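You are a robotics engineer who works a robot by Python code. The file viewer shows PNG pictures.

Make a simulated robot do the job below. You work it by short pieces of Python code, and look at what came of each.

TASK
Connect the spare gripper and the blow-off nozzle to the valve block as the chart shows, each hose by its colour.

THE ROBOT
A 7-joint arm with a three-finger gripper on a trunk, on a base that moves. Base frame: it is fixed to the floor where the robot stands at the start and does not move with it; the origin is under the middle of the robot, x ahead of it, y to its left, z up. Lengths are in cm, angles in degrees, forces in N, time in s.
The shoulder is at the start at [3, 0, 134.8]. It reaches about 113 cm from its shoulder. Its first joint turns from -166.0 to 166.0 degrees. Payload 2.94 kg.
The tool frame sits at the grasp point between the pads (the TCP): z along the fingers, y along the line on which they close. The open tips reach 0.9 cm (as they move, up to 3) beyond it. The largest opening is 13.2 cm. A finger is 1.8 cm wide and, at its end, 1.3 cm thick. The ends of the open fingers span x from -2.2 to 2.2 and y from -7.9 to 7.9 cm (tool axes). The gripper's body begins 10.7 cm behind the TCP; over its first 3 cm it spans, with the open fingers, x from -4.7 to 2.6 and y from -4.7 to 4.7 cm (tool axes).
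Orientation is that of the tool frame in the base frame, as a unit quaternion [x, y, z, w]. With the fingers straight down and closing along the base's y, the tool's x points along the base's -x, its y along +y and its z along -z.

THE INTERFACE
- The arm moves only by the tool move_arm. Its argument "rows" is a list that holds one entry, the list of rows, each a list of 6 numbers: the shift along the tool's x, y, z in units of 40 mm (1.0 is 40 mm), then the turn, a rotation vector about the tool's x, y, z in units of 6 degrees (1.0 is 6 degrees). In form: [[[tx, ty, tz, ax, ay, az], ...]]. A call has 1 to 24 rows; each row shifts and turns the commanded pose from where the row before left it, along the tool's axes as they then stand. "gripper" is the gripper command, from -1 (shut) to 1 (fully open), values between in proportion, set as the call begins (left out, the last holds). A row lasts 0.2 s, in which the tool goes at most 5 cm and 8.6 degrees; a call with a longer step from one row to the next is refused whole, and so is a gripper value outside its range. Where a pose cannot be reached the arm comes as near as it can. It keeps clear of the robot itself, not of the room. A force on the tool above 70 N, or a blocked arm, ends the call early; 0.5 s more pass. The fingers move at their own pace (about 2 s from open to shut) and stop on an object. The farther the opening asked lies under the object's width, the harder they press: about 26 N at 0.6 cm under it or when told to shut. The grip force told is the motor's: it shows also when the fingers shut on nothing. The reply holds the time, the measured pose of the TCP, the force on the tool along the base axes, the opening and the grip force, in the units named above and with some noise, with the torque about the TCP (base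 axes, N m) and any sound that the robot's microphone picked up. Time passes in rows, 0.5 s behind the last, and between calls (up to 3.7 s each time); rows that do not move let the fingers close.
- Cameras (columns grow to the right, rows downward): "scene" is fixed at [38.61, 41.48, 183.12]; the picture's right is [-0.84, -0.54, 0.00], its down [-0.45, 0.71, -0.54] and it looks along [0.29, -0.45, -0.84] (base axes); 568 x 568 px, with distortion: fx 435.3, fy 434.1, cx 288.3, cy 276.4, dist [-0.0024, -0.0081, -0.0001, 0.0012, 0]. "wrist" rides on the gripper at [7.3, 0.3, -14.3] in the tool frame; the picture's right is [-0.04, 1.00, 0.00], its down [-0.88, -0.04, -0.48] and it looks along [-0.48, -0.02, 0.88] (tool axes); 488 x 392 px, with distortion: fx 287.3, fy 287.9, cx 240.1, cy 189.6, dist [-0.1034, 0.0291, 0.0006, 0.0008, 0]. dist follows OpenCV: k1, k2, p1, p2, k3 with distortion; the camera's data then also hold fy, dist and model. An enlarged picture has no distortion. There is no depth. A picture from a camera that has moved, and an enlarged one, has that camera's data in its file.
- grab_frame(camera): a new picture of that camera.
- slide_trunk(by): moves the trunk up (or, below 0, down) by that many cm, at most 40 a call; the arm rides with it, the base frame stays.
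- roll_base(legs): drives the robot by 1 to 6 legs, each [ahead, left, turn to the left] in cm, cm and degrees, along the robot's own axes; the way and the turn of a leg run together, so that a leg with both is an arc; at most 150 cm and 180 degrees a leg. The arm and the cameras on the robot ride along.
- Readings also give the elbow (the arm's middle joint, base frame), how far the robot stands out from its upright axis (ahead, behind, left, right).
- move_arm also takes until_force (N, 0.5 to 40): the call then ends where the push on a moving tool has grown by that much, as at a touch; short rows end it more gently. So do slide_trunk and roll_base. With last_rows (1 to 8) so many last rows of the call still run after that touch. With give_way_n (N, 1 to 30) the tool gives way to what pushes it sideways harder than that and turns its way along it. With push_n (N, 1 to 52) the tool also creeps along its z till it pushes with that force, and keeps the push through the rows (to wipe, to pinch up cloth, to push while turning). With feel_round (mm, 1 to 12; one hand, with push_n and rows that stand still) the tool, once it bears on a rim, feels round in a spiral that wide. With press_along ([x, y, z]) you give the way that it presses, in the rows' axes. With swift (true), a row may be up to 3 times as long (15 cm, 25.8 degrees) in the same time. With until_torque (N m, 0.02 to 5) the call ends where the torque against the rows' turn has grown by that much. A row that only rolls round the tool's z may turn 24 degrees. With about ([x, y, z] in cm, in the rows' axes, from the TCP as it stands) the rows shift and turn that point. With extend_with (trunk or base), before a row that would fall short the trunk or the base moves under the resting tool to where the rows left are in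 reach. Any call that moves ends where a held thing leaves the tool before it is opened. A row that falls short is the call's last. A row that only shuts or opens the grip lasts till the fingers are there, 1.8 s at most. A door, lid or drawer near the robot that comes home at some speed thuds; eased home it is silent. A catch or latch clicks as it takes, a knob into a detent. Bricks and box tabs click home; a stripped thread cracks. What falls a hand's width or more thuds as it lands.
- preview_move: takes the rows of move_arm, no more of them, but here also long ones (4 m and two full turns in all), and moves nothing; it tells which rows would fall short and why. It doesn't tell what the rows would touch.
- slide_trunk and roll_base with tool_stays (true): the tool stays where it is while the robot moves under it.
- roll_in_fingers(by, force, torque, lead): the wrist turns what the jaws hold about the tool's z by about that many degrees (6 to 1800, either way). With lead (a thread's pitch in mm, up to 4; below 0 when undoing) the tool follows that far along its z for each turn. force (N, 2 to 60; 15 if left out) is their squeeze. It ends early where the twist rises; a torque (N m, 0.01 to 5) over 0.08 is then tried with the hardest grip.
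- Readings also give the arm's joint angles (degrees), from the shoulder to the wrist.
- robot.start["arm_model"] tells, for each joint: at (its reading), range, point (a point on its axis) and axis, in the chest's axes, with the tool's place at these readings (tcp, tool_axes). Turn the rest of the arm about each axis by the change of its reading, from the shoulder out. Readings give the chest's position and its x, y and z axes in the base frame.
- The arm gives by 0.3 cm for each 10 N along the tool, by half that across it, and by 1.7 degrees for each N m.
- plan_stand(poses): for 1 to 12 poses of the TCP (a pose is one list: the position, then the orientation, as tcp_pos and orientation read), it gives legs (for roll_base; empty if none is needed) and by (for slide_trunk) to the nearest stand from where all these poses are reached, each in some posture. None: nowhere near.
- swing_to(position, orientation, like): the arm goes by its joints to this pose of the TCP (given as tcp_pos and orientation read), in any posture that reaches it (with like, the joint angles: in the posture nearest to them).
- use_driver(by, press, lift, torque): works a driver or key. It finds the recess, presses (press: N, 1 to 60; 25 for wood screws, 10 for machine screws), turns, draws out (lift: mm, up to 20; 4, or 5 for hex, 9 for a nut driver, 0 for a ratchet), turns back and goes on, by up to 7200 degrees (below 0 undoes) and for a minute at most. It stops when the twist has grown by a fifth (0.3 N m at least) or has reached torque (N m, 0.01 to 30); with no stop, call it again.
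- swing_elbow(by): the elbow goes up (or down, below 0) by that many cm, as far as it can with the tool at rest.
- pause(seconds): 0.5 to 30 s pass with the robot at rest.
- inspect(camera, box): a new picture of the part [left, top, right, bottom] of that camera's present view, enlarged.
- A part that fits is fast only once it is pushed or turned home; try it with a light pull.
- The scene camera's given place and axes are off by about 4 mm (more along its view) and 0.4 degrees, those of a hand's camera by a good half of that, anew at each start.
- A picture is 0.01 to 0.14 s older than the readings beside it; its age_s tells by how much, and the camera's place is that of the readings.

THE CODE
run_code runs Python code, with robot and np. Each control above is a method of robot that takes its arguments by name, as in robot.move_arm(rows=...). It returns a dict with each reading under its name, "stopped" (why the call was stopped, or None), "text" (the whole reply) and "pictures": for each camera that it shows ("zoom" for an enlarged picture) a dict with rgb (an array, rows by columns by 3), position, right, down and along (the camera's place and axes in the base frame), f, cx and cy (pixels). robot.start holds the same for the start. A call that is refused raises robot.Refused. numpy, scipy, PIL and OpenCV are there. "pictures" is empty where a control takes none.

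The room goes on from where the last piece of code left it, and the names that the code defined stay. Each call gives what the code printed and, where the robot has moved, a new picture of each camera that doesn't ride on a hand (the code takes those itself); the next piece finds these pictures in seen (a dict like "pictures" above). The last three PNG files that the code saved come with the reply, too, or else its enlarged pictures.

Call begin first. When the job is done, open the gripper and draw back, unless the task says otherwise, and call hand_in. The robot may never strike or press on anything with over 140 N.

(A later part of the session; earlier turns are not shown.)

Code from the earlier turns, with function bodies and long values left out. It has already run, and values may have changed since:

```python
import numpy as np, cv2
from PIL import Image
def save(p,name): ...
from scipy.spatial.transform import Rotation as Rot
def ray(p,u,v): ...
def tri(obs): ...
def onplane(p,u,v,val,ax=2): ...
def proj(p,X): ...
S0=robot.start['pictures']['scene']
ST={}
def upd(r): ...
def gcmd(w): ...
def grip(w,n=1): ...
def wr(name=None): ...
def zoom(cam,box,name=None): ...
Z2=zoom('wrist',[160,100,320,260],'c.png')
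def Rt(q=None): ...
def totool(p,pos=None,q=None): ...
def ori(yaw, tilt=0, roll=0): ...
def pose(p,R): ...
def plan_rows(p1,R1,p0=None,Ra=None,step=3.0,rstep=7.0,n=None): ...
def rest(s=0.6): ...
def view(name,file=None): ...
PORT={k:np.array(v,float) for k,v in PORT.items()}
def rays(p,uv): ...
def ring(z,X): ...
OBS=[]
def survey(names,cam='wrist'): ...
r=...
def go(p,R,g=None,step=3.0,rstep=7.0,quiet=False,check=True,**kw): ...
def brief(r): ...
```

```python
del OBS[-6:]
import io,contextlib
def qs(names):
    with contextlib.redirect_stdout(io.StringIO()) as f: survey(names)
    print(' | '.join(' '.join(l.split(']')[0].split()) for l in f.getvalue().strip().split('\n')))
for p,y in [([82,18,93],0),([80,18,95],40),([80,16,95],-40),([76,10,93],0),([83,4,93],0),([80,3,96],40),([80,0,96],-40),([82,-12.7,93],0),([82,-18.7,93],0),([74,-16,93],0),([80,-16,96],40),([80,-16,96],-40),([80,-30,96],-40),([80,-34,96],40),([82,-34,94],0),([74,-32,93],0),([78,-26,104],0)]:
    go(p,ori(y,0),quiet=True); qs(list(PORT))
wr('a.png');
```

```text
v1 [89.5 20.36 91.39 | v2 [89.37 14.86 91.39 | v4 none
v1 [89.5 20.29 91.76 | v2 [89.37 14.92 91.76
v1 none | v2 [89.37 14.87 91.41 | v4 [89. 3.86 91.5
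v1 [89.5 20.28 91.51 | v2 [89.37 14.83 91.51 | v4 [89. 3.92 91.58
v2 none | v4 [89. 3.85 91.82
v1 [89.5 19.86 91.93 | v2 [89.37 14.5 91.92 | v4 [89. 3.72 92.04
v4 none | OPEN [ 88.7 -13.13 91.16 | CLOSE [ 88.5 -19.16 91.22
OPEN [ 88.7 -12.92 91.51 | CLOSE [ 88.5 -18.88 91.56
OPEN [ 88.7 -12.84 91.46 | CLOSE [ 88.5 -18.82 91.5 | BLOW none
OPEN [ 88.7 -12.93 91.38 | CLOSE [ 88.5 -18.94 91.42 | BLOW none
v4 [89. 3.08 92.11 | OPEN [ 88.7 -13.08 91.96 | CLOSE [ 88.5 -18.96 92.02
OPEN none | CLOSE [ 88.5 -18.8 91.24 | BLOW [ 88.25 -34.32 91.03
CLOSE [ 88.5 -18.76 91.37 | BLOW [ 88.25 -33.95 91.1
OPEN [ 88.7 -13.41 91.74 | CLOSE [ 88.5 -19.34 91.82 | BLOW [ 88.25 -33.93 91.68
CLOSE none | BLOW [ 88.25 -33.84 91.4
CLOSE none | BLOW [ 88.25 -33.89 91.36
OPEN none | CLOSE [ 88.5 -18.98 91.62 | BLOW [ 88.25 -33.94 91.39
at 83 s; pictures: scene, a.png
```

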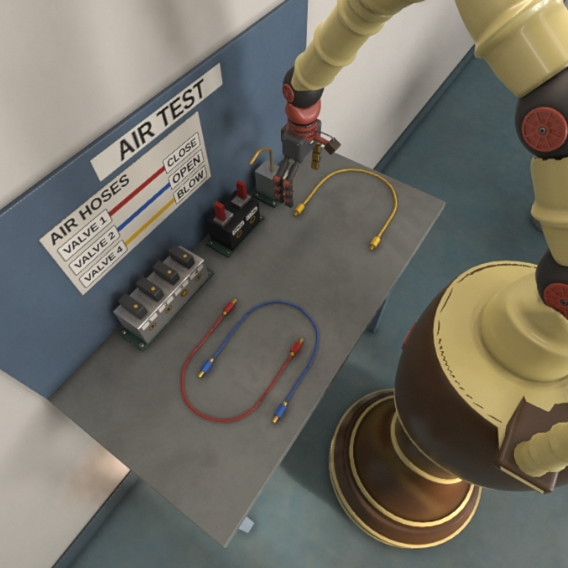

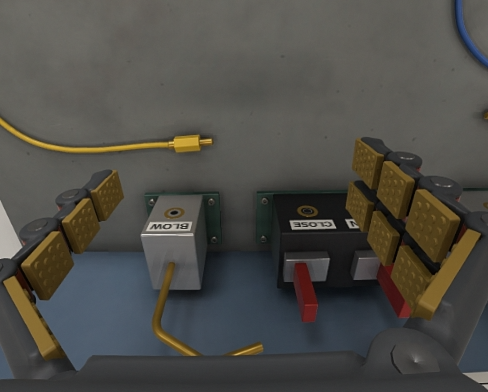

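```python
from scipy.optimize import least_squares
names=list(PORT)
keys=[];vid=[]
for o in OBS:
    k=tuple(np.round(o['tcp'],1))
    if k not in keys: keys.append(k)
    vid.append(keys.index(k))
nv=len(keys)
def res(x):
    P=x[:18].reshape(6,3); dt=x[18:21]; dr=x[21:24]; E=x[24:24+6*nv].reshape(nv,6); out=[]
    for o,i in zip(OBS,vid):
        R=Rot.from_quat(o['q'])
        oo=o['o']+R.apply(dt)+E[i,:3]
        d=Rot.from_rotvec(np.radians(R.apply(dr)+E[i,3:])).apply(o['d'])
        v=P[names.index(o['n'])]-oo
        out+=list((v-d*(v@d))/0.015)
    out+=list(dt/0.25)+list(dr/0.25)+list(E[:,:3].ravel()/0.1)+list(E[:,3:].ravel()/0.1)
    return np.array(out)
x0=np.r_[np.array([PORT[n] for n in names]).ravel(),np.zeros(6+6*nv)]
s=least_squares(res,x0); x=s.x
sd=np.sqrt(np.diag(np.linalg.inv(s.jac.T@s.jac)))
for i,n in enumerate(names): print(n,x[3*i:3*i+3],sd[3*i:3*i+3])
print('dt',x[18:21],sd[18:21],'dr',x[21:24],sd[21:24]); print(x[24:].reshape(nv,6)); print(s.cost*2,len(OBS))
```

```text
v1 [89.59 20.69 91.14] [0.08 0.07 0.13]
v2 [89.46 15.2  91.14] [0.07 0.06 0.12]
v4 [89.21  4.2  91.13] [0.06 0.07 0.12]
OPEN [ 88.79 -12.57  91.13] [0.06 0.07 0.14]
CLOSE [ 88.64 -18.57  91.14] [0.06 0.07 0.14]
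BLOW [ 88.21 -33.54  91.21] [0.08 0.07 0.15]
dt [-0.04  0.28  0.34] [0.06 0.08 0.12] dr [-0.08 -0.08 -0.14] [0.12 0.1  0.1 ]
[[ 0.04 -0.    0.   -0.01 -0.01  0.  ]
 [-0.   -0.01 -0.05  0.01  0.02 -0.01]
 [ 0.1  -0.02  0.04 -0.01 -0.05 -0.01]
 [ 0.07  0.03  0.02 -0.   -0.03  0.04]
 [-0.06 -0.11 -0.09 -0.02  0.04 -0.05]
 [ 0.06  0.01  0.16  0.   -0.07 -0.03]
 [ 0.01  0.09  0.02  0.03 -0.01  0.02]
 [ 0.04 -0.    0.04  0.01 -0.02 -0.01]
 [-0.04 -0.04  0.04 -0.01  0.   -0.  ]
 [-0.03  0.04 -0.09  0.02  0.03  0.02]
 [-0.07 -0.01  0.03 -0.01  0.01  0.01]
 [-0.09  0.02 -0.07  0.01  0.04  0.  ]
 [-0.04  0.02 -0.05 -0.03  0.03  0.03]
 [ 0.02  0.05 -0.01  0.02 -0.    0.01]
 [-0.02  0.02 -0.    0.    0.01  0.  ]
 [ 0.01 -0.06  0.02 -0.02 -0.01 -0.01]
 [ 0.05  0.01  0.02  0.   -0.02  0.01]
 [-0.05  0.04 -0.09  0.    0.04  0.01]
 [ 0.03 -0.06 -0.    0.01 -0.01 -0.02]
 [-0.02 -0.    0.   -0.04  0.01  0.05]
 [ 0.    0.03  0.01  0.05 -0.   -0.03]
 [ 0.   -0.03  0.   -0.01 -0.   -0.01]
 [ 0.03 -0.02  0.05 -0.01 -0.03 -0.  ]
 [-0.04  0.    0.01  0.    0.01 -0.  ]]
25.85630057341778 51
at 83 s; pictures: none, as the robot has not moved
```

```python
for i,n in enumerate(names): PORT[n]=x[3*i:3*i+3].copy()
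DT=x[18:21].copy(); DR=x[21:24].copy()
YAW=-1.4
# nominal camera in the tool frame
CM=[];CP=[]
for o in OBS:
    R=Rot.from_quat(o['q']).as_matrix(); pc=o['pic']
    CM.append(R.T@np.c_[pc['right'],pc['down'],pc['along']]); CP.append(R.T@(o['o']-o['tcp']))
CM=Rot.from_matrix(np.array(CM)).mean().as_matrix(); print(CM,np.mean(CP,0),np.std(CP,0))
CP=np.mean(CP,0)
def fix(p):
    M=np.c_[p['right'],p['down'],p['along']]; R=M@CM.T
    o=dict(p); o['position']=np.array(p['position'])+R@DT
    M2=R@Rot.from_rotvec(np.radians(DR)).as_matrix()@CM
    o['right'],o['down'],o['along']=M2.T
    return o
def intool(p):
    o=dict(p); o['position']=CP+DT
    o['right'],o['down'],o['along']=(Rot.from_rotvec(np.radians(DR)).as_matrix()@CM).T
    return o
def look(X,hw=50,name=None):
    p=fix(wr()); u,v=proj(p,X); hh=hw*0.8
    u=np.clip(u,hw,488-hw); v=np.clip(v,hh,392-hh)
    return fix(zoom('wrist',[u-hw,v-hh,u+hw,v+hh],name))
Zt=intool(Z2)
print('single tip corner',onplane(Zt,197,130,0.9,0),'pair tip corner',onplane(Zt,263,78,2.2,0))
bA=np.array([74.31,20.68,86.4])
go([74,0,104],ori(45,0),quiet=True)
go([74.3,26,96],ori(90,0)); rest()
A1=look(bA,55,'a.png')
go([74.3,20.5,94],ori(90,0)); rest()
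A2=look(bA,50,'b.png')
go([79,20.5,94],ori(0,0)); rest()
A3=look(bA,55,'c.png')
```

```text
[[-0.04 -0.88 -0.48]
 [ 1.   -0.04 -0.02]
 [ 0.   -0.48  0.88]] [  7.3    0.32 -14.32] [0.08 0.08 0.11]
single tip corner [ 0.9  -0.84  2.62] pair tip corner [2.2  0.87 2.57]
t 88.4 pos [74.2, 26.12, 96.1] q [-0.707, 0.708, -0.001, 0.002] F [0.0, 0.7, -0.1] T [-0.02, -0.06, 0.02] open 13.19 ff 0.0 stop None
    joints [-30.8, 44.4, 18.7, 87.4, 0.0, 28.9, -59.0]
t 89.9 pos [74.21, 20.36, 94.06] q [-0.707, 0.708, 0.001, 0.002] F [0.0, -0.3, -0.1] T [0.02, 0.01, -0.02] open 13.19 ff 0.1 stop None
    joints [-25.9, 43.6, 21.1, 90.0, 0.7, 24.8, -64.5]
t 93.6 pos [79.0, 20.51, 93.95] q [0.002, 1.0, -0.001, -0.002] F [0.3, -0.3, -1.2] T [0.0, 0.05, 0.0] open 13.19 ff 0.1 stop None
    joints [-24.2, 48.9, 19.2, 82.0, 0.1, 29.9, 24.3]
at 94 s; pictures: scene, a.png, b.png, c.png
```

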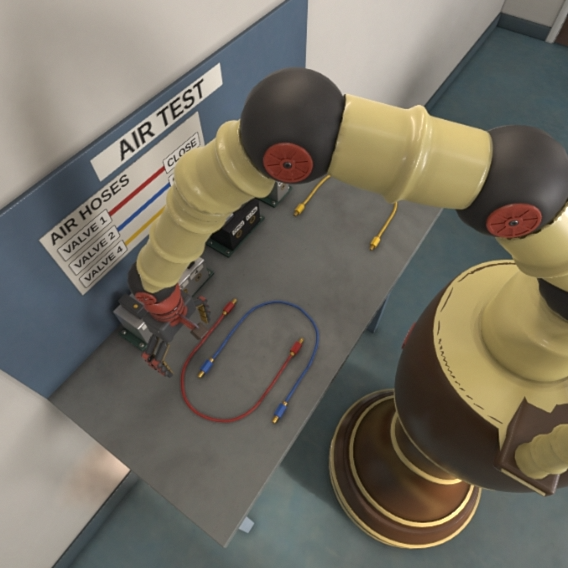

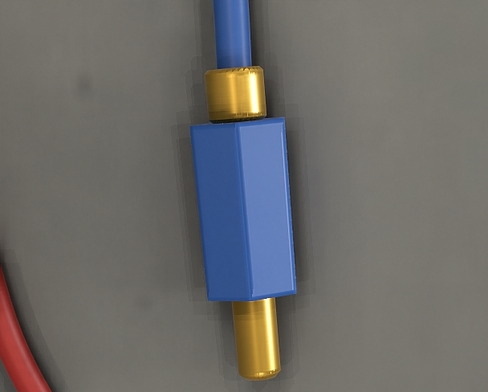

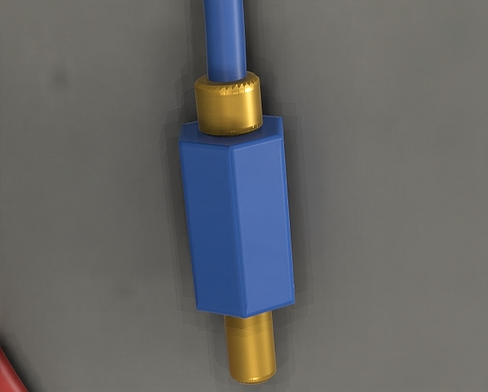

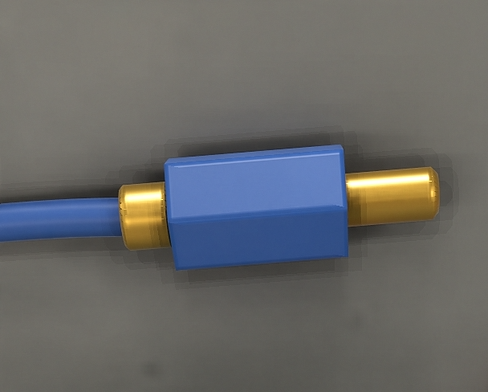

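```python
re_,e1=tri([(A1,236,122),(A2,231,145),(A3,169,221)]); fr,e2=tri([(A1,250,301),(A2,247,317),(A3,348,206)])
print(re_,e1,fr,e2,np.linalg.norm(fr-re_))
zc=(re_[2]+fr[2])/2-0.9
print('width',onplane(A1,191,125,zc+.45),onplane(A1,286,118,zc+.45))
print('tip',onplane(A1,260,379,zc),onplane(A3,440,194,zc))
print('spigot',onplane(A1,235,340,zc),onplane(A1,279,337,zc))
print('ferrule',onplane(A1,205,90,zc),onplane(A1,265,86,zc),onplane(A3,120,217,zc))
print('hose',onplane(A1,215,30,zc),onplane(A1,250,28,zc))
print('spot',tri([(A1,83,81),(A2,79,79),(A3,150,371)]))
print('spot',tri([(A1,142,301),(A2,119,296)]))
```

```text
[74.42 19.39 87.5 ] [0.067, 0.061, 0.033] [74.33 22.25 87.53] [0.049, 0.052, 0.039] 2.861820712969202
width [75.16 19.37 87.06] [73.53 19.33 87.06]
tip [74.23 23.78 86.61] [74.28 23.85 86.61]
spigot [74.67 23.03 86.61] [73.83 23.01 86.61]
ferrule [74.91 18.85 86.61] [73.87 18.84 86.61] [74.42 18.54 86.61]
hose [74.68 17.97 86.61] [74.08 17.96 86.61]
spot (array([77.03, 18.68, 86.08]), [0.082, 0.137, 0.106])
spot (array([76.47, 22.29, 86.42]), [0.09, 0.09])
at 94 s; pictures: none, as the robot has not moved
```

```python
print(onplane(A1,191,125,87.06),onplane(A1,207,300,87.06),onplane(A1,286,118,87.06),onplane(A1,297,293,87.06))
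TILT=5; FWD=2.3; ZAX=86.6
def fvec(y): return np.array([np.cos(np.radians(y)),np.sin(np.radians(y)),0])
def hover(F,yaw,z,g=3.2):
    p=np.array(F,float)-FWD*fvec(yaw); p[2]=z
    return go(p,ori(yaw,TILT),g=g)
F=np.array([74.31,22.28,ZAX]); yw=92
go([74.3,20,96],ori(yw,TILT),g=3.2,quiet=True)
hover(F,yw,91.5); rest()
p=fix(wr('a.png'))
B1=fix(zoom('wrist',[170,100,310,212],'b.png'))
print(ST['joint angles'],ST['opening'])
```

```text
[75.16 19.37 87.06] [75.11 22.23 87.06] [73.53 19.33 87.06] [73.46 22.18 87.06]
t 98.8 pos [74.59, 20.04, 91.28] q [0.72, -0.693, -0.031, -0.029] F [0.2, 1.4, 0.8] T [-0.01, 0.02, -0.02] open 3.13 ff 0.1 stop None
    joints [-23.6, 44.5, 26.9, 85.7, 12.8, 21.3, -80.3]
[-23.6, 44.5, 26.9, 85.7, 12.8, 21.3, -80.3] 3.13
at 99 s; pictures: scene, a.png, b.png
```

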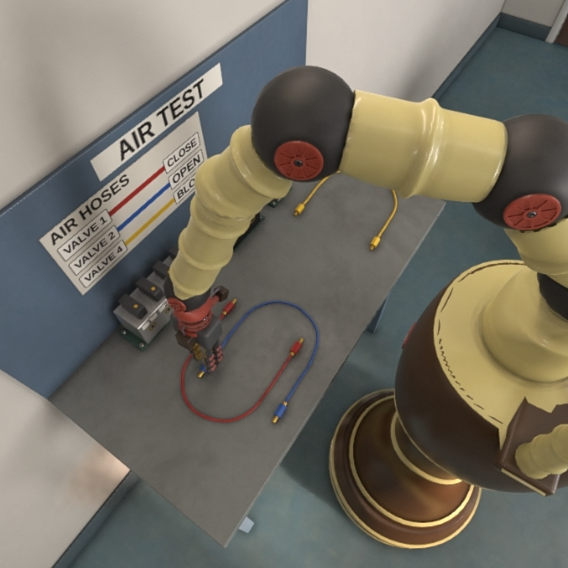

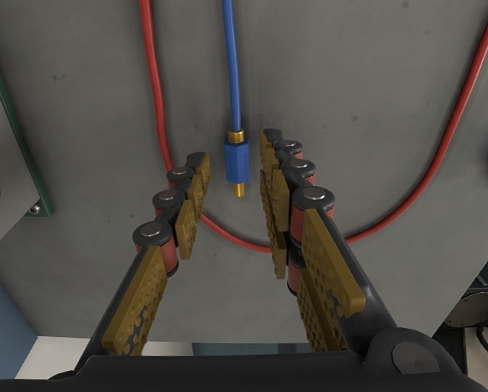

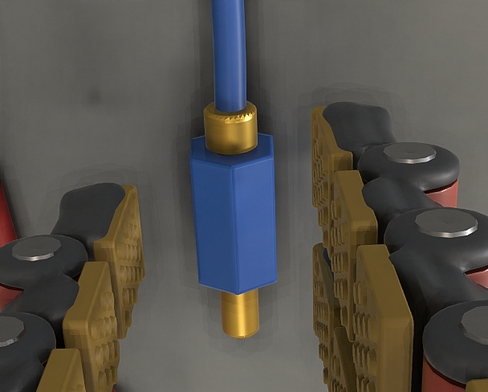

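```python
def camtcp(p):
    # TCP and tool rotation implied by a corrected wrist picture
    M=np.c_[p['right'],p['down'],p['along']]
    R=M@(Rot.from_rotvec(np.radians(DR)).as_matrix()@CM).T
    return np.array(p['position'])-R@(CP+DT), Rot.from_matrix(R)
def rel(dp,R=None,n=None,step=3.0,g=None,quiet=False,**kw):
    R=Rt() if R is None else R
    rows=plan_rows(np.array(ST['tcp_pos'])+np.array(dp,float),R,step=step,n=n)
    a=dict(rows=[rows],**kw)
    if g is not None: a['gripper']=gcmd(g)
    r=upd(robot.move_arm(**a))
    if not quiet or r['stopped']: brief(r)
    return r
t,Rc=camtcp(B1); print(t,ST['tcp_pos'])
a=onplane(B1,232,167,87.52); b=onplane(B1,238,293,87.52); print(a,b,np.linalg.norm(a-b))
Bt=intool(B1)
print('single tip',onplane(Bt,135,186,0.9,0),'pair tip',onplane(Bt,313,108,2.2,0))
d=b-FWD*fvec(yw)-t; d[2]=0; print(d)
rel(d+[0,0,-1.5])
r=rel([0,0,-1.8],step=0.15,until_force=4)
rest(); print(ST['tcp_pos'],ST['mean force'])
B2=fix(zoom('wrist',[170,110,310,222],'b.png')); print(camtcp(B2)[0])
```

```text
[74.57 20.12 91.35] [74.59, 20.04, 91.3]
[74.46 19.66 87.52] [74.37 22.49 87.52] 2.830576363990196
single tip [ 0.9  -1.6   2.67] pair tip [2.2  1.6  2.69]
[-0.12  0.07  0.  ]
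t 100.6 pos [74.45, 20.02, 89.82] q [0.72, -0.693, -0.031, -0.029] F [0.1, -0.1, -0.1] T [0.0, 0.0, -0.03] open 3.13 ff 0.0 stop None
t 102.8 pos [74.27, 20.11, 89.1] q [0.719, -0.694, -0.031, -0.028] F [-0.9, 1.2, 1.5] T [0.03, 0.04, -0.04] open 3.13 ff 0.1 stop stopped in row 8: the force on the tool changed by as much as was asked; the commanded pose now lies on the row's line, as far along as the tool got
    ["stopped in row 8: the force on the tool changed by as much as was asked; the commanded pose now lies on the row's line, as far along as the tool got"]
[74.27, 20.09, 89.1] [-0.11, 0.23, 0.99]
[74.25 19.97 89.08]
at 103 s; pictures: scene, b.png
```

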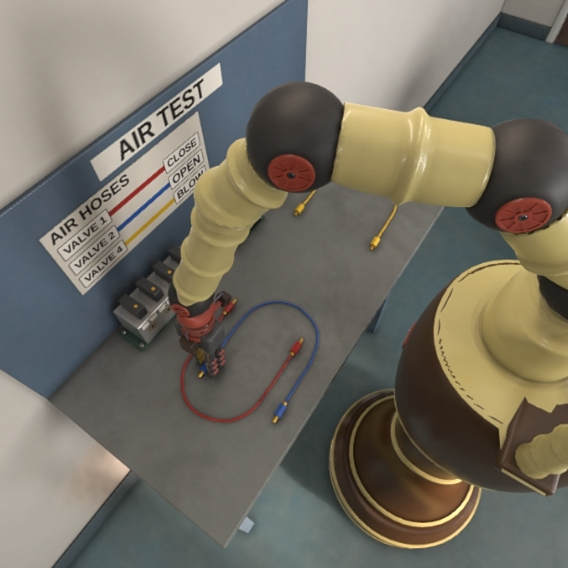

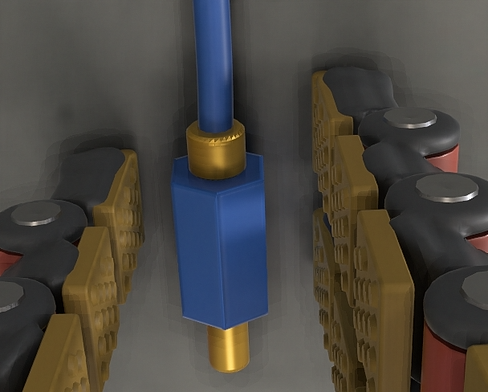

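```python
print(tri([(A1,236,122),(A2,231,145),(A3,169,221),(B1,232,167),(B2,218,194)]))
print(tri([(A1,250,301),(A2,247,317),(A3,348,206),(B1,238,293),(B2,224,330)]))
for z in (87.3,87.5,87.7,87.9):
    print(z,[round(float(np.linalg.norm(onplane(P,*a,z)-onplane(P,*b,z))),3) for P,a,b in [(A1,(236,122),(250,301)),(A2,(231,145),(247,317)),(A3,(169,221),(348,206)),(B1,(232,167),(238,293)),(B2,(218,194),(224,330))]], onplane(B2,224,330,z),onplane(A1,250,301,z),onplane(A3,348,206,z))
t,Rc=camtcp(B2)
for z in (87.5,87.7):
    print(Rc.inv().apply(onplane(B2,218,194,z)-t),Rc.inv().apply(onplane(B2,224,330,z)-t))
save(B2,'b.png')
SZ=zoom('scene',[175,335,235,395],'a.png')
```

```text
(array([74.4 , 19.39, 87.89]), [0.07, 0.118, 0.075, 0.104, 0.046])
(array([74.32, 22.21, 87.86]), [0.056, 0.09, 0.08, 0.078, 0.025])
87.3 [2.892, 2.903, 2.887, 2.867, 2.922] [74.32 22.64 87.3 ] [74.31 22.24 87.3 ] [74.32 22.29 87.3 ]
87.5 [2.867, 2.875, 2.859, 2.834, 2.883] [74.31 22.5  87.5 ] [74.31 22.21 87.5 ] [74.3  22.28 87.5 ]
87.7 [2.841, 2.847, 2.831, 2.801, 2.845] [74.31 22.35 87.7 ] [74.3  22.18 87.7 ] [74.28 22.27 87.7 ]
87.9 [2.816, 2.819, 2.803, 2.768, 2.806] [74.3 22.2 87.9] [74.29 22.15 87.9 ] [74.25 22.26 87.9 ]
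[ 0.5  -0.11  1.54] [-2.38 -0.15  1.78]
[ 0.59 -0.1   1.33] [-2.25 -0.14  1.57]
at 103 s; pictures: b.png, a.png
```

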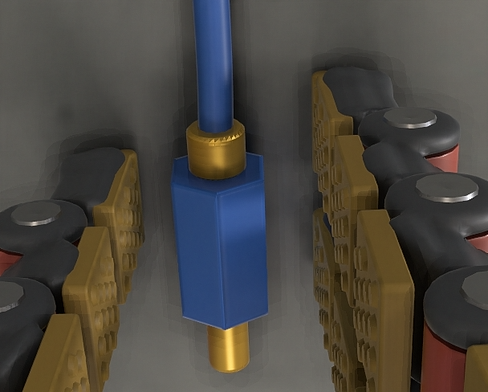

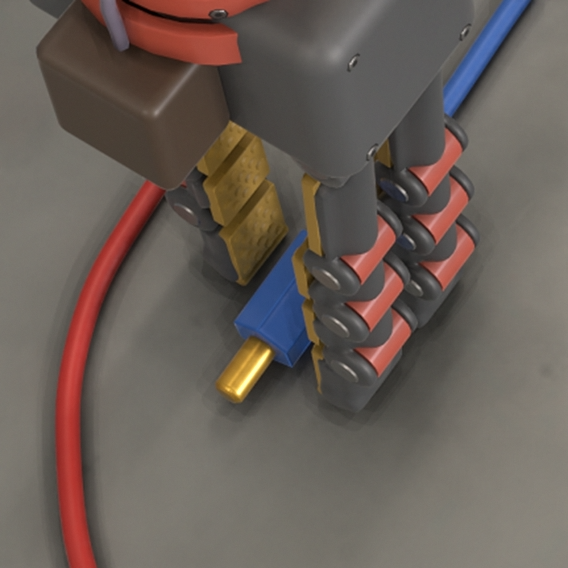

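```python
ZAX=86.96; ZTOP=87.88
rel([0,0,0.15])
grip(0.0)
grip(0.0,2)
G1=fix(zoom('wrist',[180,120,300,216],'a.png'))
rel([0,0,4],step=1.0); rest()
G2=fix(zoom('wrist',[180,120,300,216],'b.png'))
wr('c.png');
```

```text
t 103.9 pos [74.3, 20.02, 89.21] q [0.72, -0.693, -0.031, -0.029] F [0.2, -0.3, 0.0] T [-0.02, 0.01, 0.0] open 3.13 ff 0.1 stop None
t 104.8 pos [74.29, 20.02, 89.21] q [0.719, -0.693, -0.031, -0.029] F [0.5, 0.2, -0.7] T [0.0, -0.01, 0.02] open 1.85 ff 26.0 stop None
    ['mean force: [0.1, -0.06, 0.12]']
t 105.3 pos [74.29, 20.02, 89.21] q [0.719, -0.693, -0.031, -0.029] F [1.2, -0.1, 0.6] T [0.0, -0.01, 0.02] open 1.85 ff 25.4 stop None
    ['mean force: [-0.31, 0.56, -0.02]']
t 106.5 pos [74.21, 20.17, 93.49] q [0.719, -0.693, -0.031, -0.029] F [0.8, 0.6, 0.0] T [-0.03, 0.0, 0.04] open 1.85 ff 26.0 stop None
at 107 s; pictures: scene, a.png, b.png, c.png
```

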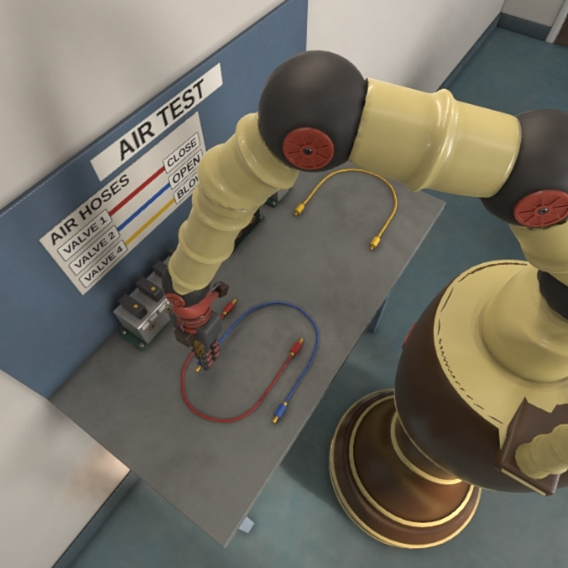

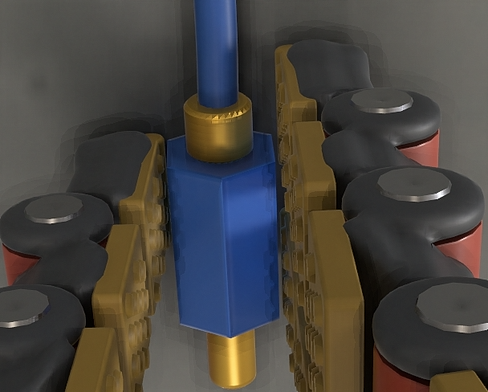

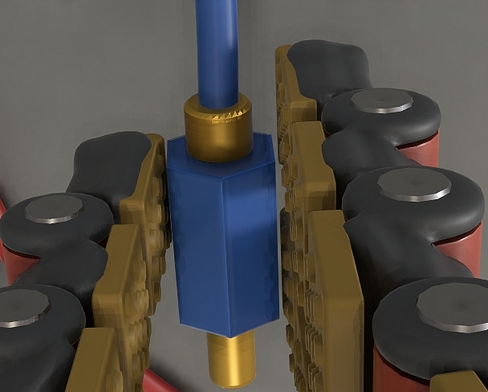

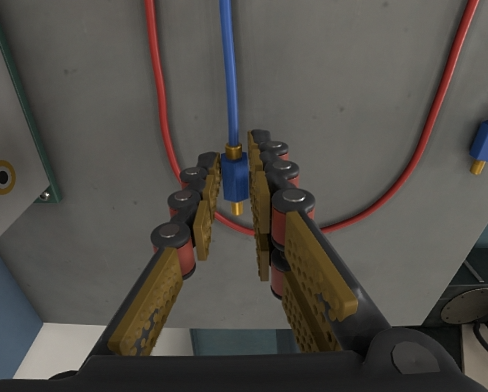

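```python
def held(G,rear,front):
    t,Rc=camtcp(G)
    a=onplane(G,*rear,ZTOP); b=onplane(G,*front,ZTOP); ax=(b-a)/np.linalg.norm(b-a)
    Fw=b.copy(); Fw[2]=ZAX
    H=dict(F=Rc.inv().apply(Fw-t),ax=Rc.inv().apply(ax)); H['tip']=H['F']+1.5*H['ax']
    print('len',np.linalg.norm(b-a),H,'tcp z',t[2]); return H
H=held(G1,(222,180),(230,338))
print(proj(intool(G2),H['tip']),proj(intool(G2),H['F']))
go([75,18,101],ori(80,TILT),step=2,quiet=True)
go([78,7,102],ori(45,TILT),step=2,rstep=5,quiet=True)
go([80,-5,100],ori(15,TILT),step=2,rstep=5,quiet=True)
go([81,-12.5,96],ori(YAW,TILT),step=2,rstep=5)
rest(); wr('a.png'); G3=fix(zoom('wrist',[180,120,300,216],'b.png'))
```

```text
len 2.8131547974473157 {'F': array([-2.08,  0.01,  2.53]), 'ax': array([-1.  , -0.01,  0.08]), 'tip': array([-3.58, -0.  ,  2.65])} tcp z 89.30499438622573
[233.74 377.34] [230.16 305.06]
t 115.1 pos [81.21, -12.67, 96.12] q [0.012, 0.999, 0.001, 0.044] F [-0.3, 0.0, 0.2] T [-0.02, -0.02, 0.0] open 1.85 ff 26.2 stop None
    joints [6.8, 38.1, 26.5, 89.4, 2.0, 20.5, -7.2]
at 116 s; pictures: scene, a.png, b.png
```

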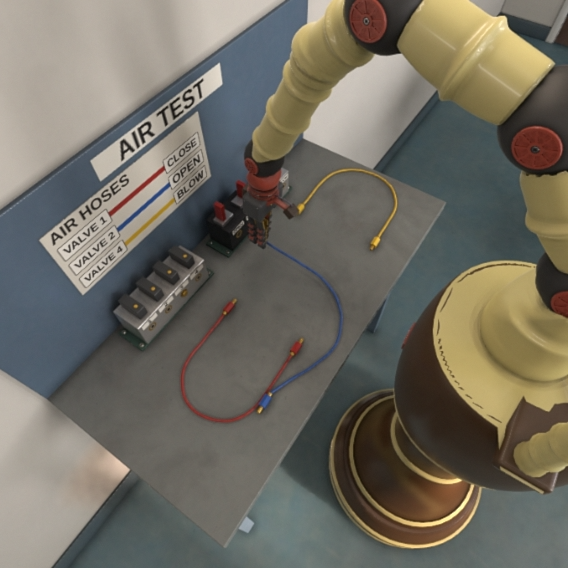

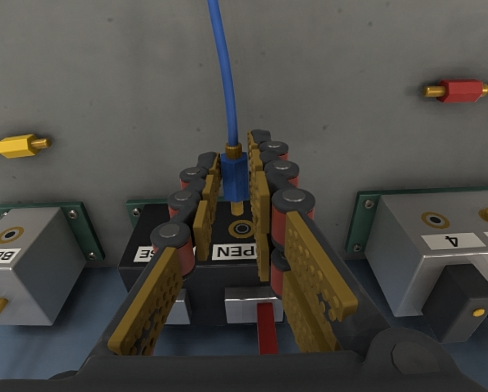

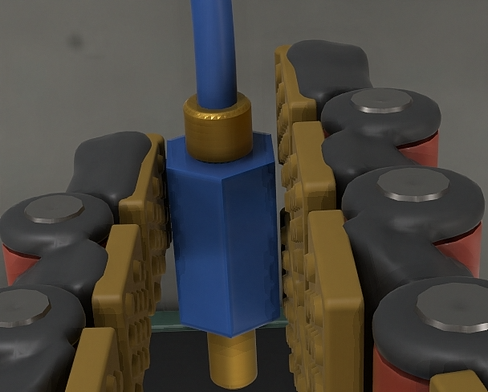

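```python
U=fvec(YAW); Lft=fvec(YAW+90)
def Rins(H):
    R=ori(YAW,TILT); a=R.apply(H['ax']); c=np.cross(a,U)
    return Rot.from_rotvec(c/max(np.linalg.norm(c),1e-9)*np.arcsin(np.linalg.norm(c)))*R
def ring2(z,X,dbg=False):
    # robust fit of the ring's outer edge with part of it hidden
    im=np.asarray(z['rgb']).astype(np.uint8); hsv=cv2.cvtColor(cv2.GaussianBlur(im,(3,3),0),cv2.COLOR_RGB2HSV)
    m=((hsv[...,0]>12)&(hsv[...,0]<32)&(hsv[...,1]>110)&(hsv[...,2]>30)).astype(np.uint8)
    cs,_=cv2.findContours(m,cv2.RETR_LIST,cv2.CHAIN_APPROX_NONE)
    pts=np.vstack([c[:,0,:] for c in cs]); d=rays(z,pts); o=np.array(z['position'])
    P=o+d*(((X-o)@U)/(d@U))[:,None]; Q=np.c_[(P-X)@Lft,P[:,2]-X[2]]
    Q=Q[np.hypot(*Q.T)<1.9]; best=(0,)
    for a in np.arange(-.6,.6,.02):
        for b in np.arange(-.6,.6,.02):
            rr=np.hypot(Q[:,0]-a,Q[:,1]-b); s=np.exp(-((rr-1.135)/.025)**2).sum()+np.exp(-((rr-.75)/.025)**2).sum()
            if s>best[0]: best=(s,a,b)
    return X+Lft*best[1]+np.array([0,0,best[2]]),best
def align(n,H,name='a.png'):
    rest(0.5); z=look(PORT[n]-U*0.6,42)
    t,Rc=camtcp(z); X,b=ring2(z,PORT[n]); tip=t+Rc.apply(H['tip']); e=X-tip
    im=np.asarray(z['rgb']).astype(np.uint8).copy()
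    for P,c in((X,(255,0,0)),(tip,(0,255,0)),(tip+U*(e@U),(0,255,255))):
        u,v=proj(z,P); cv2.drawMarker(im,(int(round(u)),int(round(v))),c,cv2.MARKER_CROSS,12,1)
    for a in np.linspace(0,6.28,40):
        u,v=proj(z,X+1.14*(np.cos(a)*Lft+np.array([0,0,np.sin(a)]))); cv2.circle(im,(int(round(u)),int(round(v))),1,(255,0,0),-1)
    Image.fromarray(im).save(name)
    print('ring fit',np.round(b,2),'gap %.2f left %.2f up %.2f'%(e@U,e@Lft,e[2]),'camtcp',t,'read',ST['tcp_pos'],'axis',Rc.apply(H['ax']))
    return e
Ri=Rins(H)
go(PORT['OPEN']-U*1.2-Ri.apply(H['tip']),Ri,step=1.5)
e=align('OPEN',H)
u,v=proj(S0,PORT['OPEN']); SZ=zoom('scene',[u-25,v-25,u+35,v+35],'b.png')
```

```text
t 116.7 pos [83.73, -12.47, 93.39] q [0.012, 0.999, -0.001, 0.04] F [-0.3, -0.6, 0.8] T [0.03, 0.0, 0.01] open 1.85 ff 25.8 stop None
    joints [6.3, 43.8, 25.3, 83.7, 0.9, 22.2, -5.6]
ring fit [334.35  -0.02  -0.14] gap 1.29 left 0.05 up 0.16 camtcp [ 83.72 -12.5   93.19] read [83.71, -12.48, 93.39] axis [ 1.   -0.03 -0.  ]
at 117 s; pictures: scene, a.png, b.png
```

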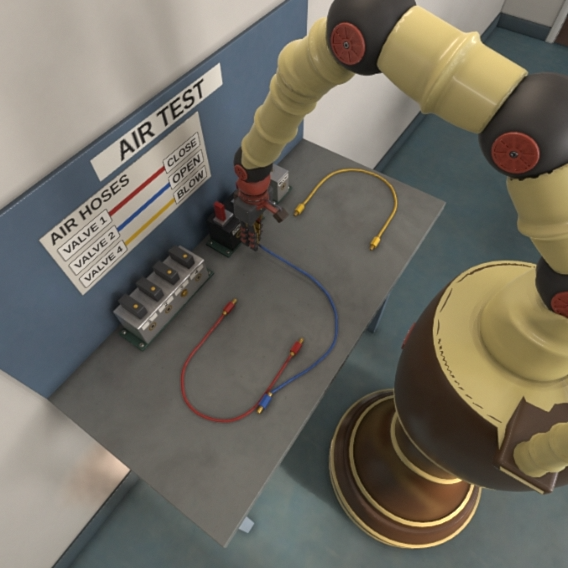

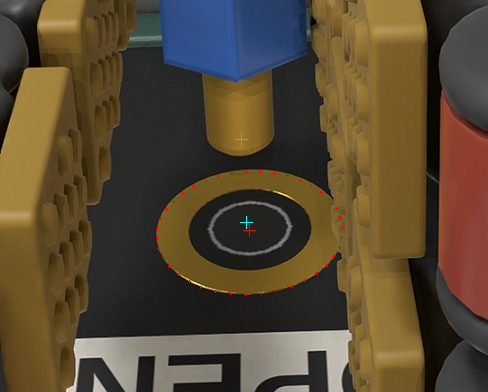

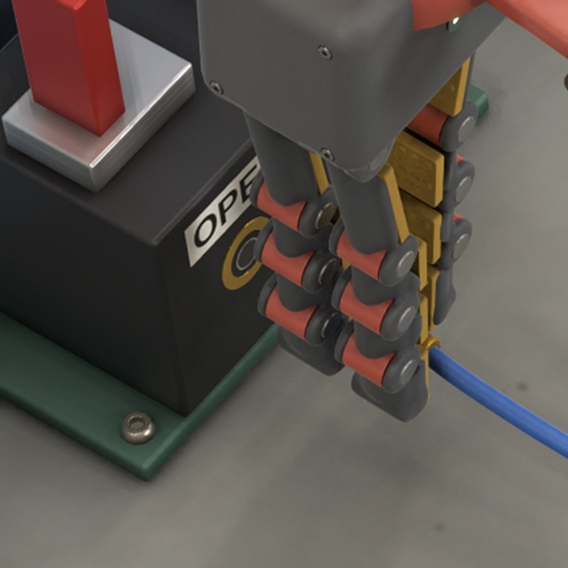

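```python
rel(Lft*0.06+np.array([0,0,0.18])+U*0.7)
e=align('OPEN',H,'a.png')
r=rel(U*1.8,step=0.12,until_force=5)
rest(); print(ST['mean force'],ST['ft_torque'])
e=align('OPEN',H,'b.png')
```

```text
t 118.4 pos [84.55, -12.27, 93.38] q [0.013, 0.999, -0.001, 0.041] F [-0.7, -0.1, -1.4] T [-0.01, 0.0, -0.01] open 1.85 ff 25.9 stop None
ring fit [370.69   0.16   0.04] gap 0.48 left -0.18 up 0.08 camtcp [ 84.53 -12.12  93.43] read [84.55, -12.26, 93.4] axis [ 1.   -0.03 -0.  ]
t 122.4 pos [85.69, -12.42, 93.42] q [0.012, 0.999, -0.002, 0.038] F [-1.8, -0.4, -1.5] T [0.02, 0.01, -0.06] open 1.85 ff 26.0 stop stopped in row 15: the force on the tool changed by as much as was asked; the commanded pose now lies on the row's line, as far along as the tool got
    ["stopped in row 15: the force on the tool changed by as much as was asked; the commanded pose now lies on the row's line, as far along as the tool got"]
[-0.53, -1.86, -1.55] [-0.09, 0.05, -0.12]
ring fit [334.96   0.    -0.02] gap -0.69 left -0.02 up 0.22 camtcp [ 85.7  -12.48  93.25] read [85.67, -12.44, 93.4] axis [ 1.   -0.03 -0.  ]
at 124 s; pictures: scene, a.png, b.png
```

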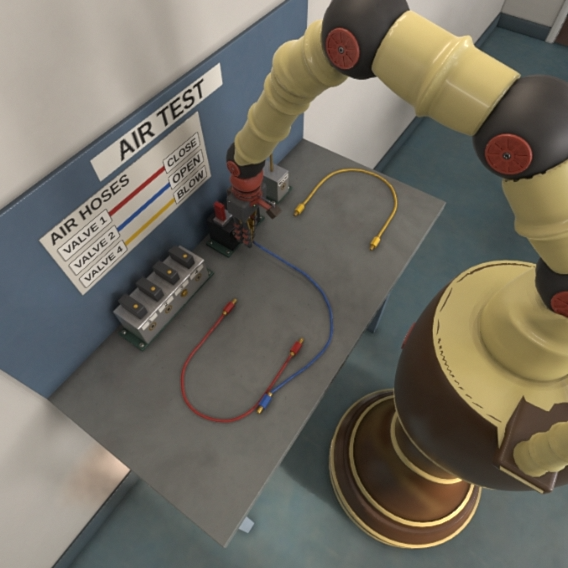

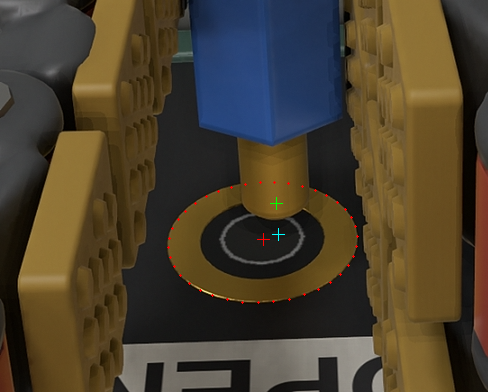

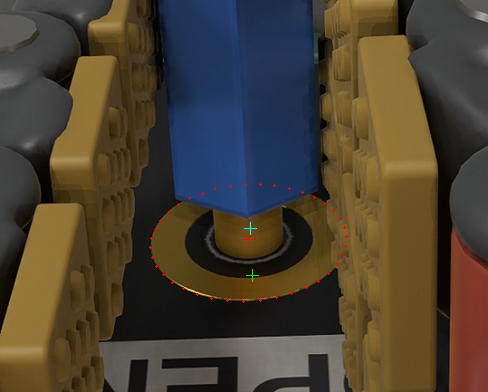

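```python
r=rel(U*1.1-Lft*0.03+np.array([0,0,-0.03]),step=0.1,until_force=22)
r=rest(); brief(r)
e=align('OPEN',H,'a.png')
u,v=proj(S0,PORT['OPEN']); SZ=zoom('scene',[u-25,v-25,u+35,v+35],'b.png')
G3=fix(zoom('wrist',[180,120,300,216],'c.png'))
```

```text
t 126.3 pos [86.24, -12.51, 93.27] q [0.011, 0.999, 0.0, 0.034] F [-10.0, -2.6, 3.2] T [-0.08, 0.17, -0.09] open 1.85 ff 26.5 stop None
t 126.9 pos [86.24, -12.51, 93.27] q [0.011, 0.999, 0.0, 0.034] F [-10.6, -2.9, 1.9] T [-0.07, 0.15, -0.07] open 1.85 ff 25.9 stop None
    ['mean force: [-10.52, -2.69, 2.05]']
ring fit [291.67   0.12  -0.16] gap -1.13 left -0.03 up 0.16 camtcp [ 86.17 -12.36  93.21] read [86.24, -12.51, 93.27] axis [ 1.   -0.03 -0.01]
at 127 s; pictures: scene, a.png, b.png, c.png
```

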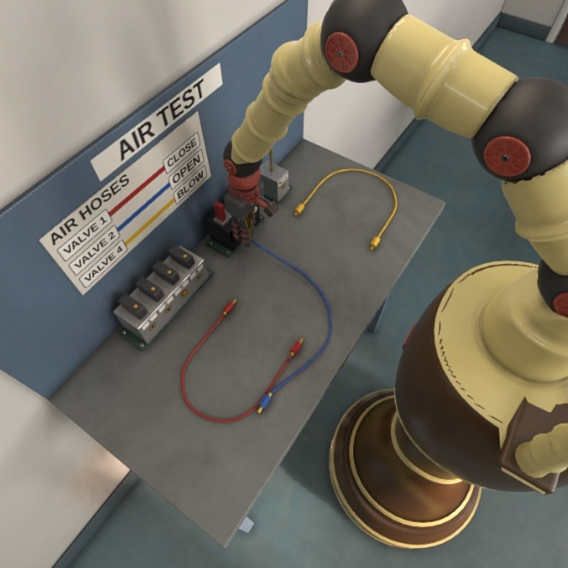

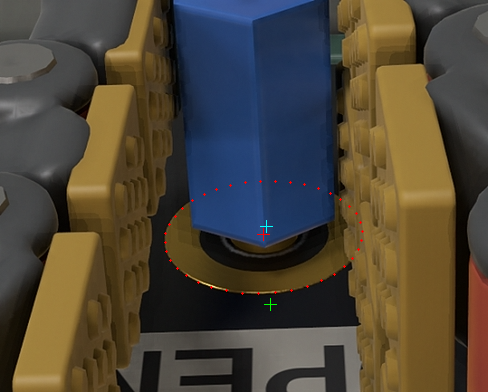

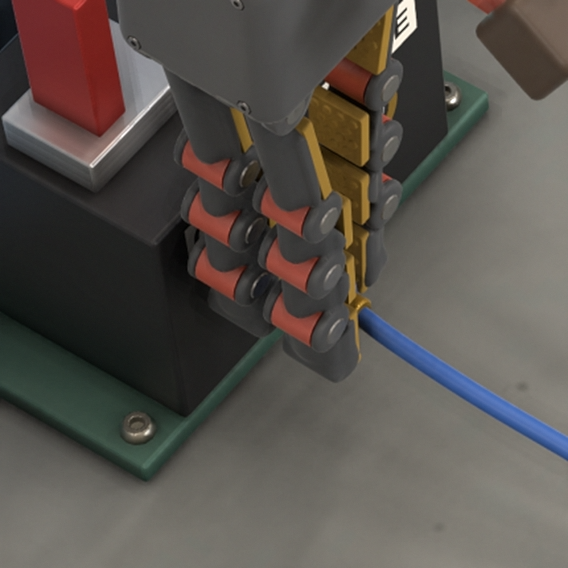

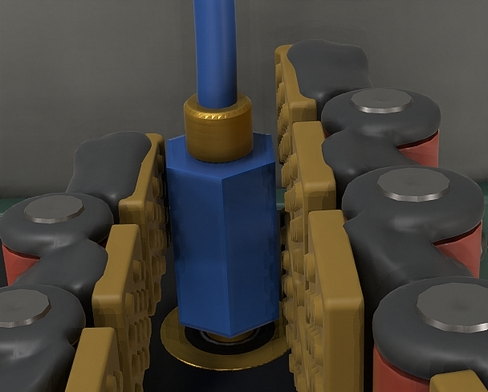

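```python
def lever():
    F=np.array(ST['mean force']);T=np.array(ST['ft_torque'])*100
    return F, T
for i in range(4):
    r=rel(U*0.25-Lft*0.02,step=0.09,quiet=True,until_force=12)
    txt=r['text']; r=rest(0.5)
    print(i,r['tcp_pos'],r['mean force'],r['ft_torque'],[l for l in (txt+'\n'+r['text']).split('\n') if 'sound' in l or 'click' in l or 'heard' in l])
    if -np.array(r['mean force'])@U>24 or 'click' in txt+r['text']: break
e=align('OPEN',H,'a.png')
u,v=proj(S0,PORT['OPEN']); SZ=zoom('scene',[u-25,v-25,u+35,v+35],'b.png')
G3=fix(zoom('wrist',[180,120,300,216],'c.png'))
```

```text
0 [86.44, -12.58, 93.36] [-11.88, -2.98, 4.4] [-0.09, 0.16, -0.07] []
1 [86.47, -12.6, 93.37] [-16.48, -1.38, 6.41] [-0.03, 0.21, -0.03] []
2 [86.49, -12.61, 93.39] [-23.34, -0.73, 9.01] [-0.02, 0.35, 0.08] []
3 [86.56, -12.52, 93.49] [-26.97, -0.28, 10.41] [0.03, 0.34, 0.14] []
ring fit [265.84  -0.06  -0.1 ] gap -1.41 left -0.05 up 0.18 camtcp [ 86.49 -12.56  93.31] read [86.56, -12.52, 93.5] axis [ 1.   -0.02 -0.03]
at 134 s; pictures: scene, a.png, b.png, c.png
```

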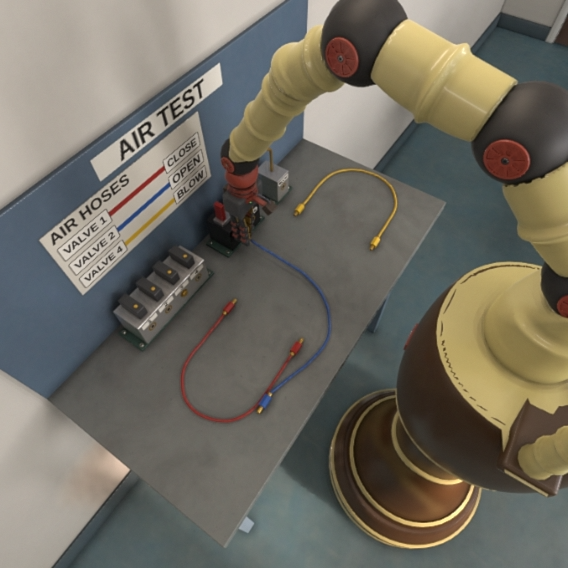

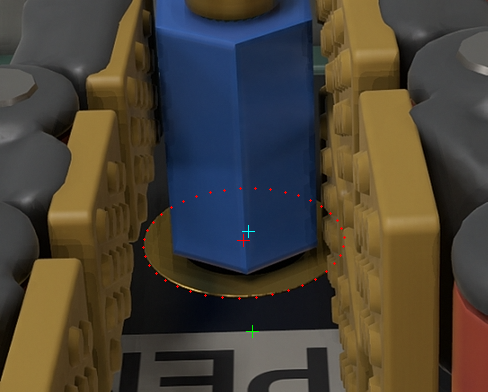

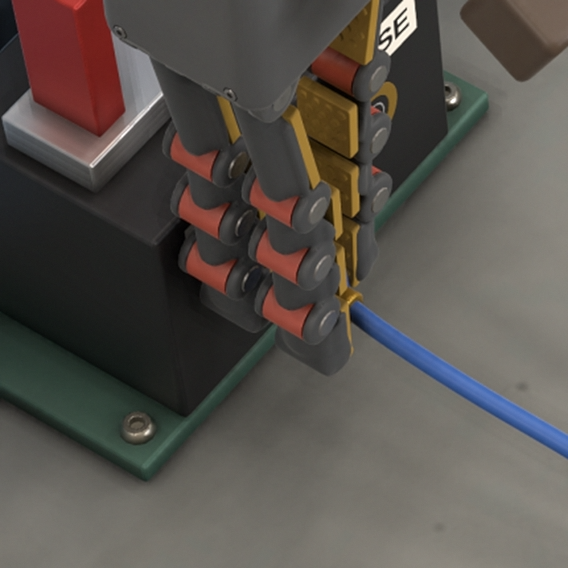

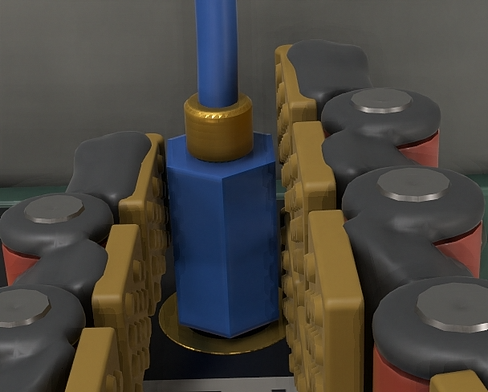

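```python
def snd(*rs): return [l for r in rs for l in r['text'].split('\n') if not any(l.startswith(k) for k in('clock','tcp_pos','orientation','force:','mean force','ft_torque','opening','finger_force','joint angles','elbow','trunk travel','robot x','stands out','chest','joints allow'))]
def stepU(d,extra=(0,0,0),**kw):
    r1=rel(U*d+np.array(extra,float),step=0.1,quiet=True,**kw); r=rest(0.5)
    print('%.2f'%d,r['tcp_pos'],r['mean force'],r['ft_torque'],snd(r1,r)); return np.array(r['mean force'])
for d in (-0.5,-0.4,-0.25,-0.2,-0.15,-0.15,-0.15):
    F=stepU(d)
    if F@U>6: break
e=align('OPEN',H,'a.png')
```

```text
-0.50 [86.54, -12.52, 93.48] [-18.14, -1.58, 6.68] [0.09, 0.35, 0.17] []
-0.40 [86.52, -12.51, 93.45] [-10.02, -1.99, 4.33] [0.09, 0.2, 0.14] []
-0.25 [86.51, -12.42, 93.37] [-2.4, -1.32, 1.01] [0.04, 0.1, 0.05] []
-0.20 [86.5, -12.42, 93.37] [-1.04, -0.14, -0.58] [0.07, 0.11, 0.09] []
-0.15 [86.49, -12.42, 93.36] [2.03, -0.11, -1.81] [0.06, 0.03, 0.09] []
-0.15 [86.48, -12.42, 93.35] [6.53, 2.25, -3.49] [0.1, -0.05, 0.1] []
ring fit [301.91   0.02  -0.06] gap -1.38 left -0.05 up 0.11 camtcp [ 86.38 -12.48  93.3 ] read [86.48, -12.42, 93.34] axis [ 1.   -0.02  0.  ]
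at 142 s; pictures: scene, a.png
```

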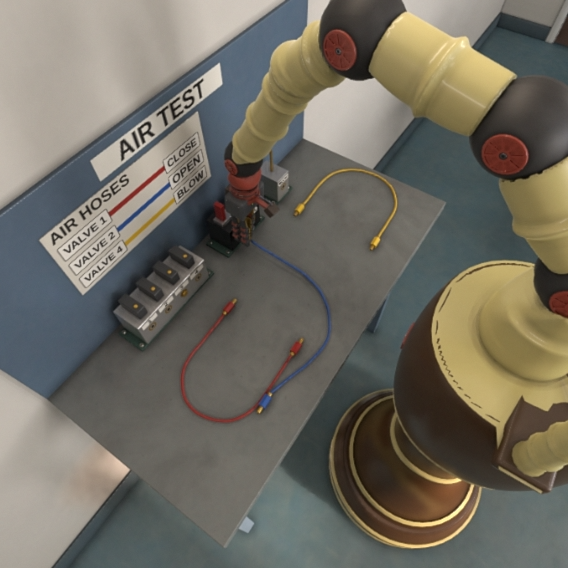

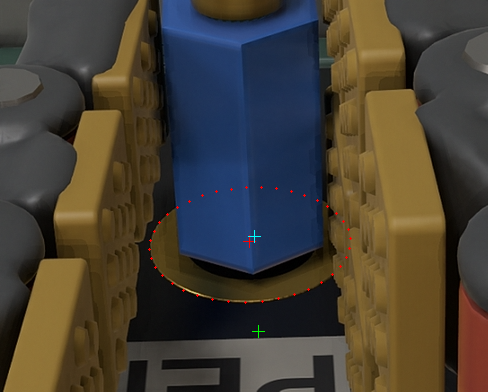

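```python
stepU(0.25,extra=(0,0,0.03))
grip(2.8,1); rest(0.5); print(ST['mean force'],ST['opening'])
stepU(-0.45)
u,v=proj(S0,PORT['OPEN']); 
G4=fix(zoom('wrist',[180,130,300,226],'a.png'))
grip(0,1); rest(.5); print(ST['mean force'],ST['opening'])
G5=fix(zoom('wrist',[180,130,300,226],'b.png'))
for d in (0.3,0.3,0.25,0.25,0.2,0.2):
    F=stepU(d)
    if -F@U>24: break
G6=fix(zoom('wrist',[180,130,300,226],'c.png'))
```

```text
0.25 [86.49, -12.42, 93.36] [3.27, 1.95, -4.08] [0.02, 0.03, 0.03] []
t 144.8 pos [86.49, -12.44, 93.39] q [0.009, 0.999, 0.0, 0.038] F [-1.3, 0.5, 0.2] T [0.0, 0.03, 0.02] open 2.79 ff 0.0 stop None
    ['mean force: [-0.22, 0.34, -0.06]']
[-1.29, -0.07, 0.31] 2.79
-0.45 [85.95, -12.55, 93.4] [0.18, -0.45, 0.16] [0.02, -0.02, 0.04] []
t 148.1 pos [85.92, -12.5, 93.43] q [0.007, 0.999, -0.001, 0.038] F [-0.6, 2.0, 0.5] T [0.03, -0.02, 0.09] open 1.84 ff 25.5 stop None
    ['mean force: [-0.1, 0.76, 0.14]']
[0.1, 1.67, -0.39] 1.84
0.30 [86.02, -12.52, 93.46] [-6.75, 1.41, 3.97] [0.07, 0.01, 0.05] []
0.30 [86.07, -12.39, 93.31] [-9.79, 0.13, 4.53] [0.02, 0.13, -0.01] []
0.25 [86.12, -12.44, 93.3] [-14.28, 1.25, 5.82] [0.02, 0.2, 0.04] ['heard: snap']
0.25 [86.17, -12.51, 93.42] [-17.22, 0.94, 6.9] [0.02, 0.3, 0.03] []
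0.20 [86.2, -12.52, 93.41] [-20.78, 1.7, 8.3] [0.09, 0.45, 0.07] []
0.20 [86.35, -12.45, 93.22] [-22.92, 1.74, 9.1] [0.08, 0.47, 0.08] []
at 156 s; pictures: scene, a.png, b.png, c.png
```

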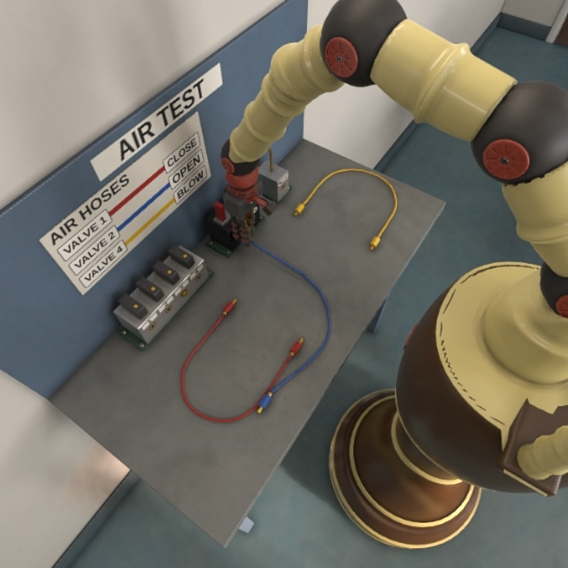

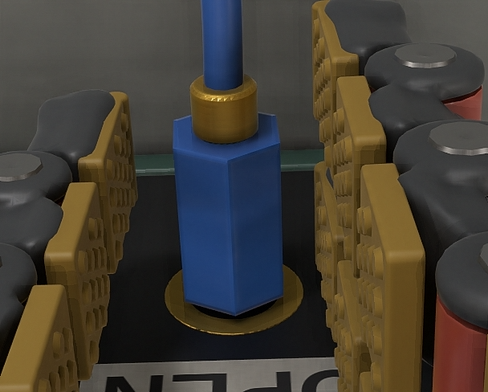

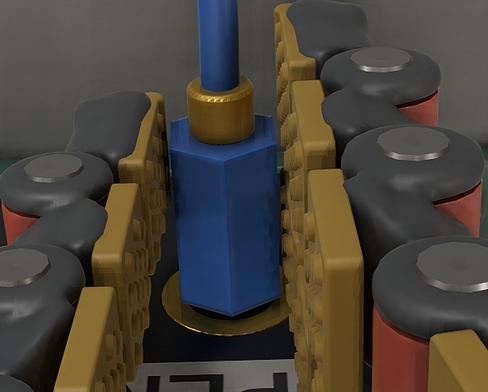

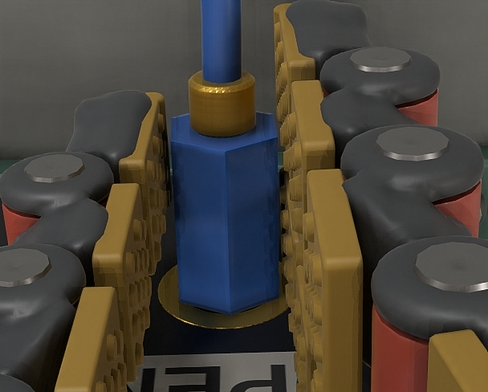

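```python
for d in (-0.8,-0.4,-0.3,-0.2,-0.2,-0.15):
    F=stepU(d)
    if F@U>9: break
G6=fix(zoom('wrist',[180,130,300,226],'a.png'))
stepU((F@U)/20)
grip(3.2,1)
rel(-U*0.6,quiet=True); rel(-U*1+np.array([0,0,7]),step=1.5)
rest()
u,v=proj(S0,PORT['OPEN']); 
look(PORT['OPEN']-U*1.5,45,'b.png')
go([72,2,104],ori(0,0),g=9); rest(); wr('c.png');
```

```text
-0.80 [86.32, -12.45, 93.2] [-9.71, 1.59, 4.11] [0.08, 0.35, 0.09] []
-0.40 [86.29, -12.44, 93.2] [-0.64, 0.61, 0.32] [0.02, 0.23, 0.07] []
-0.30 [86.21, -12.53, 93.26] [5.2, 0.87, 0.0] [0.03, 0.03, 0.05] []
-0.20 [86.17, -12.55, 93.3] [10.79, 3.02, -0.63] [0.11, -0.1, 0.11] []
0.54 [86.16, -12.45, 93.41] [-3.43, 1.08, 3.55] [0.01, -0.05, 0.06] []
t 165.8 pos [86.07, -12.42, 93.51] q [0.008, 0.999, 0.0, 0.038] F [0.1, -0.7, 0.1] T [-0.02, 0.01, -0.04] open 3.2 ff 0.3 stop None
    ['mean force: [-0.41, 0.59, 0.01]']
t 167.8 pos [84.58, -12.41, 100.31] q [0.008, 0.999, 0.0, 0.039] F [0.7, -0.3, -0.7] T [0.01, -0.03, 0.0] open 3.2 ff 0.0 stop None
t 170.3 pos [71.92, 1.93, 104.02] q [0.005, 1.0, -0.003, 0.002] F [-0.1, 0.6, 0.5] T [-0.01, 0.02, -0.03] open 9.05 ff 0.0 stop None
    joints [-8.8, 23.2, 28.4, 102.0, -0.7, 25.9, 10.0]
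at 171 s; pictures: scene, a.png, b.png, c.png
```

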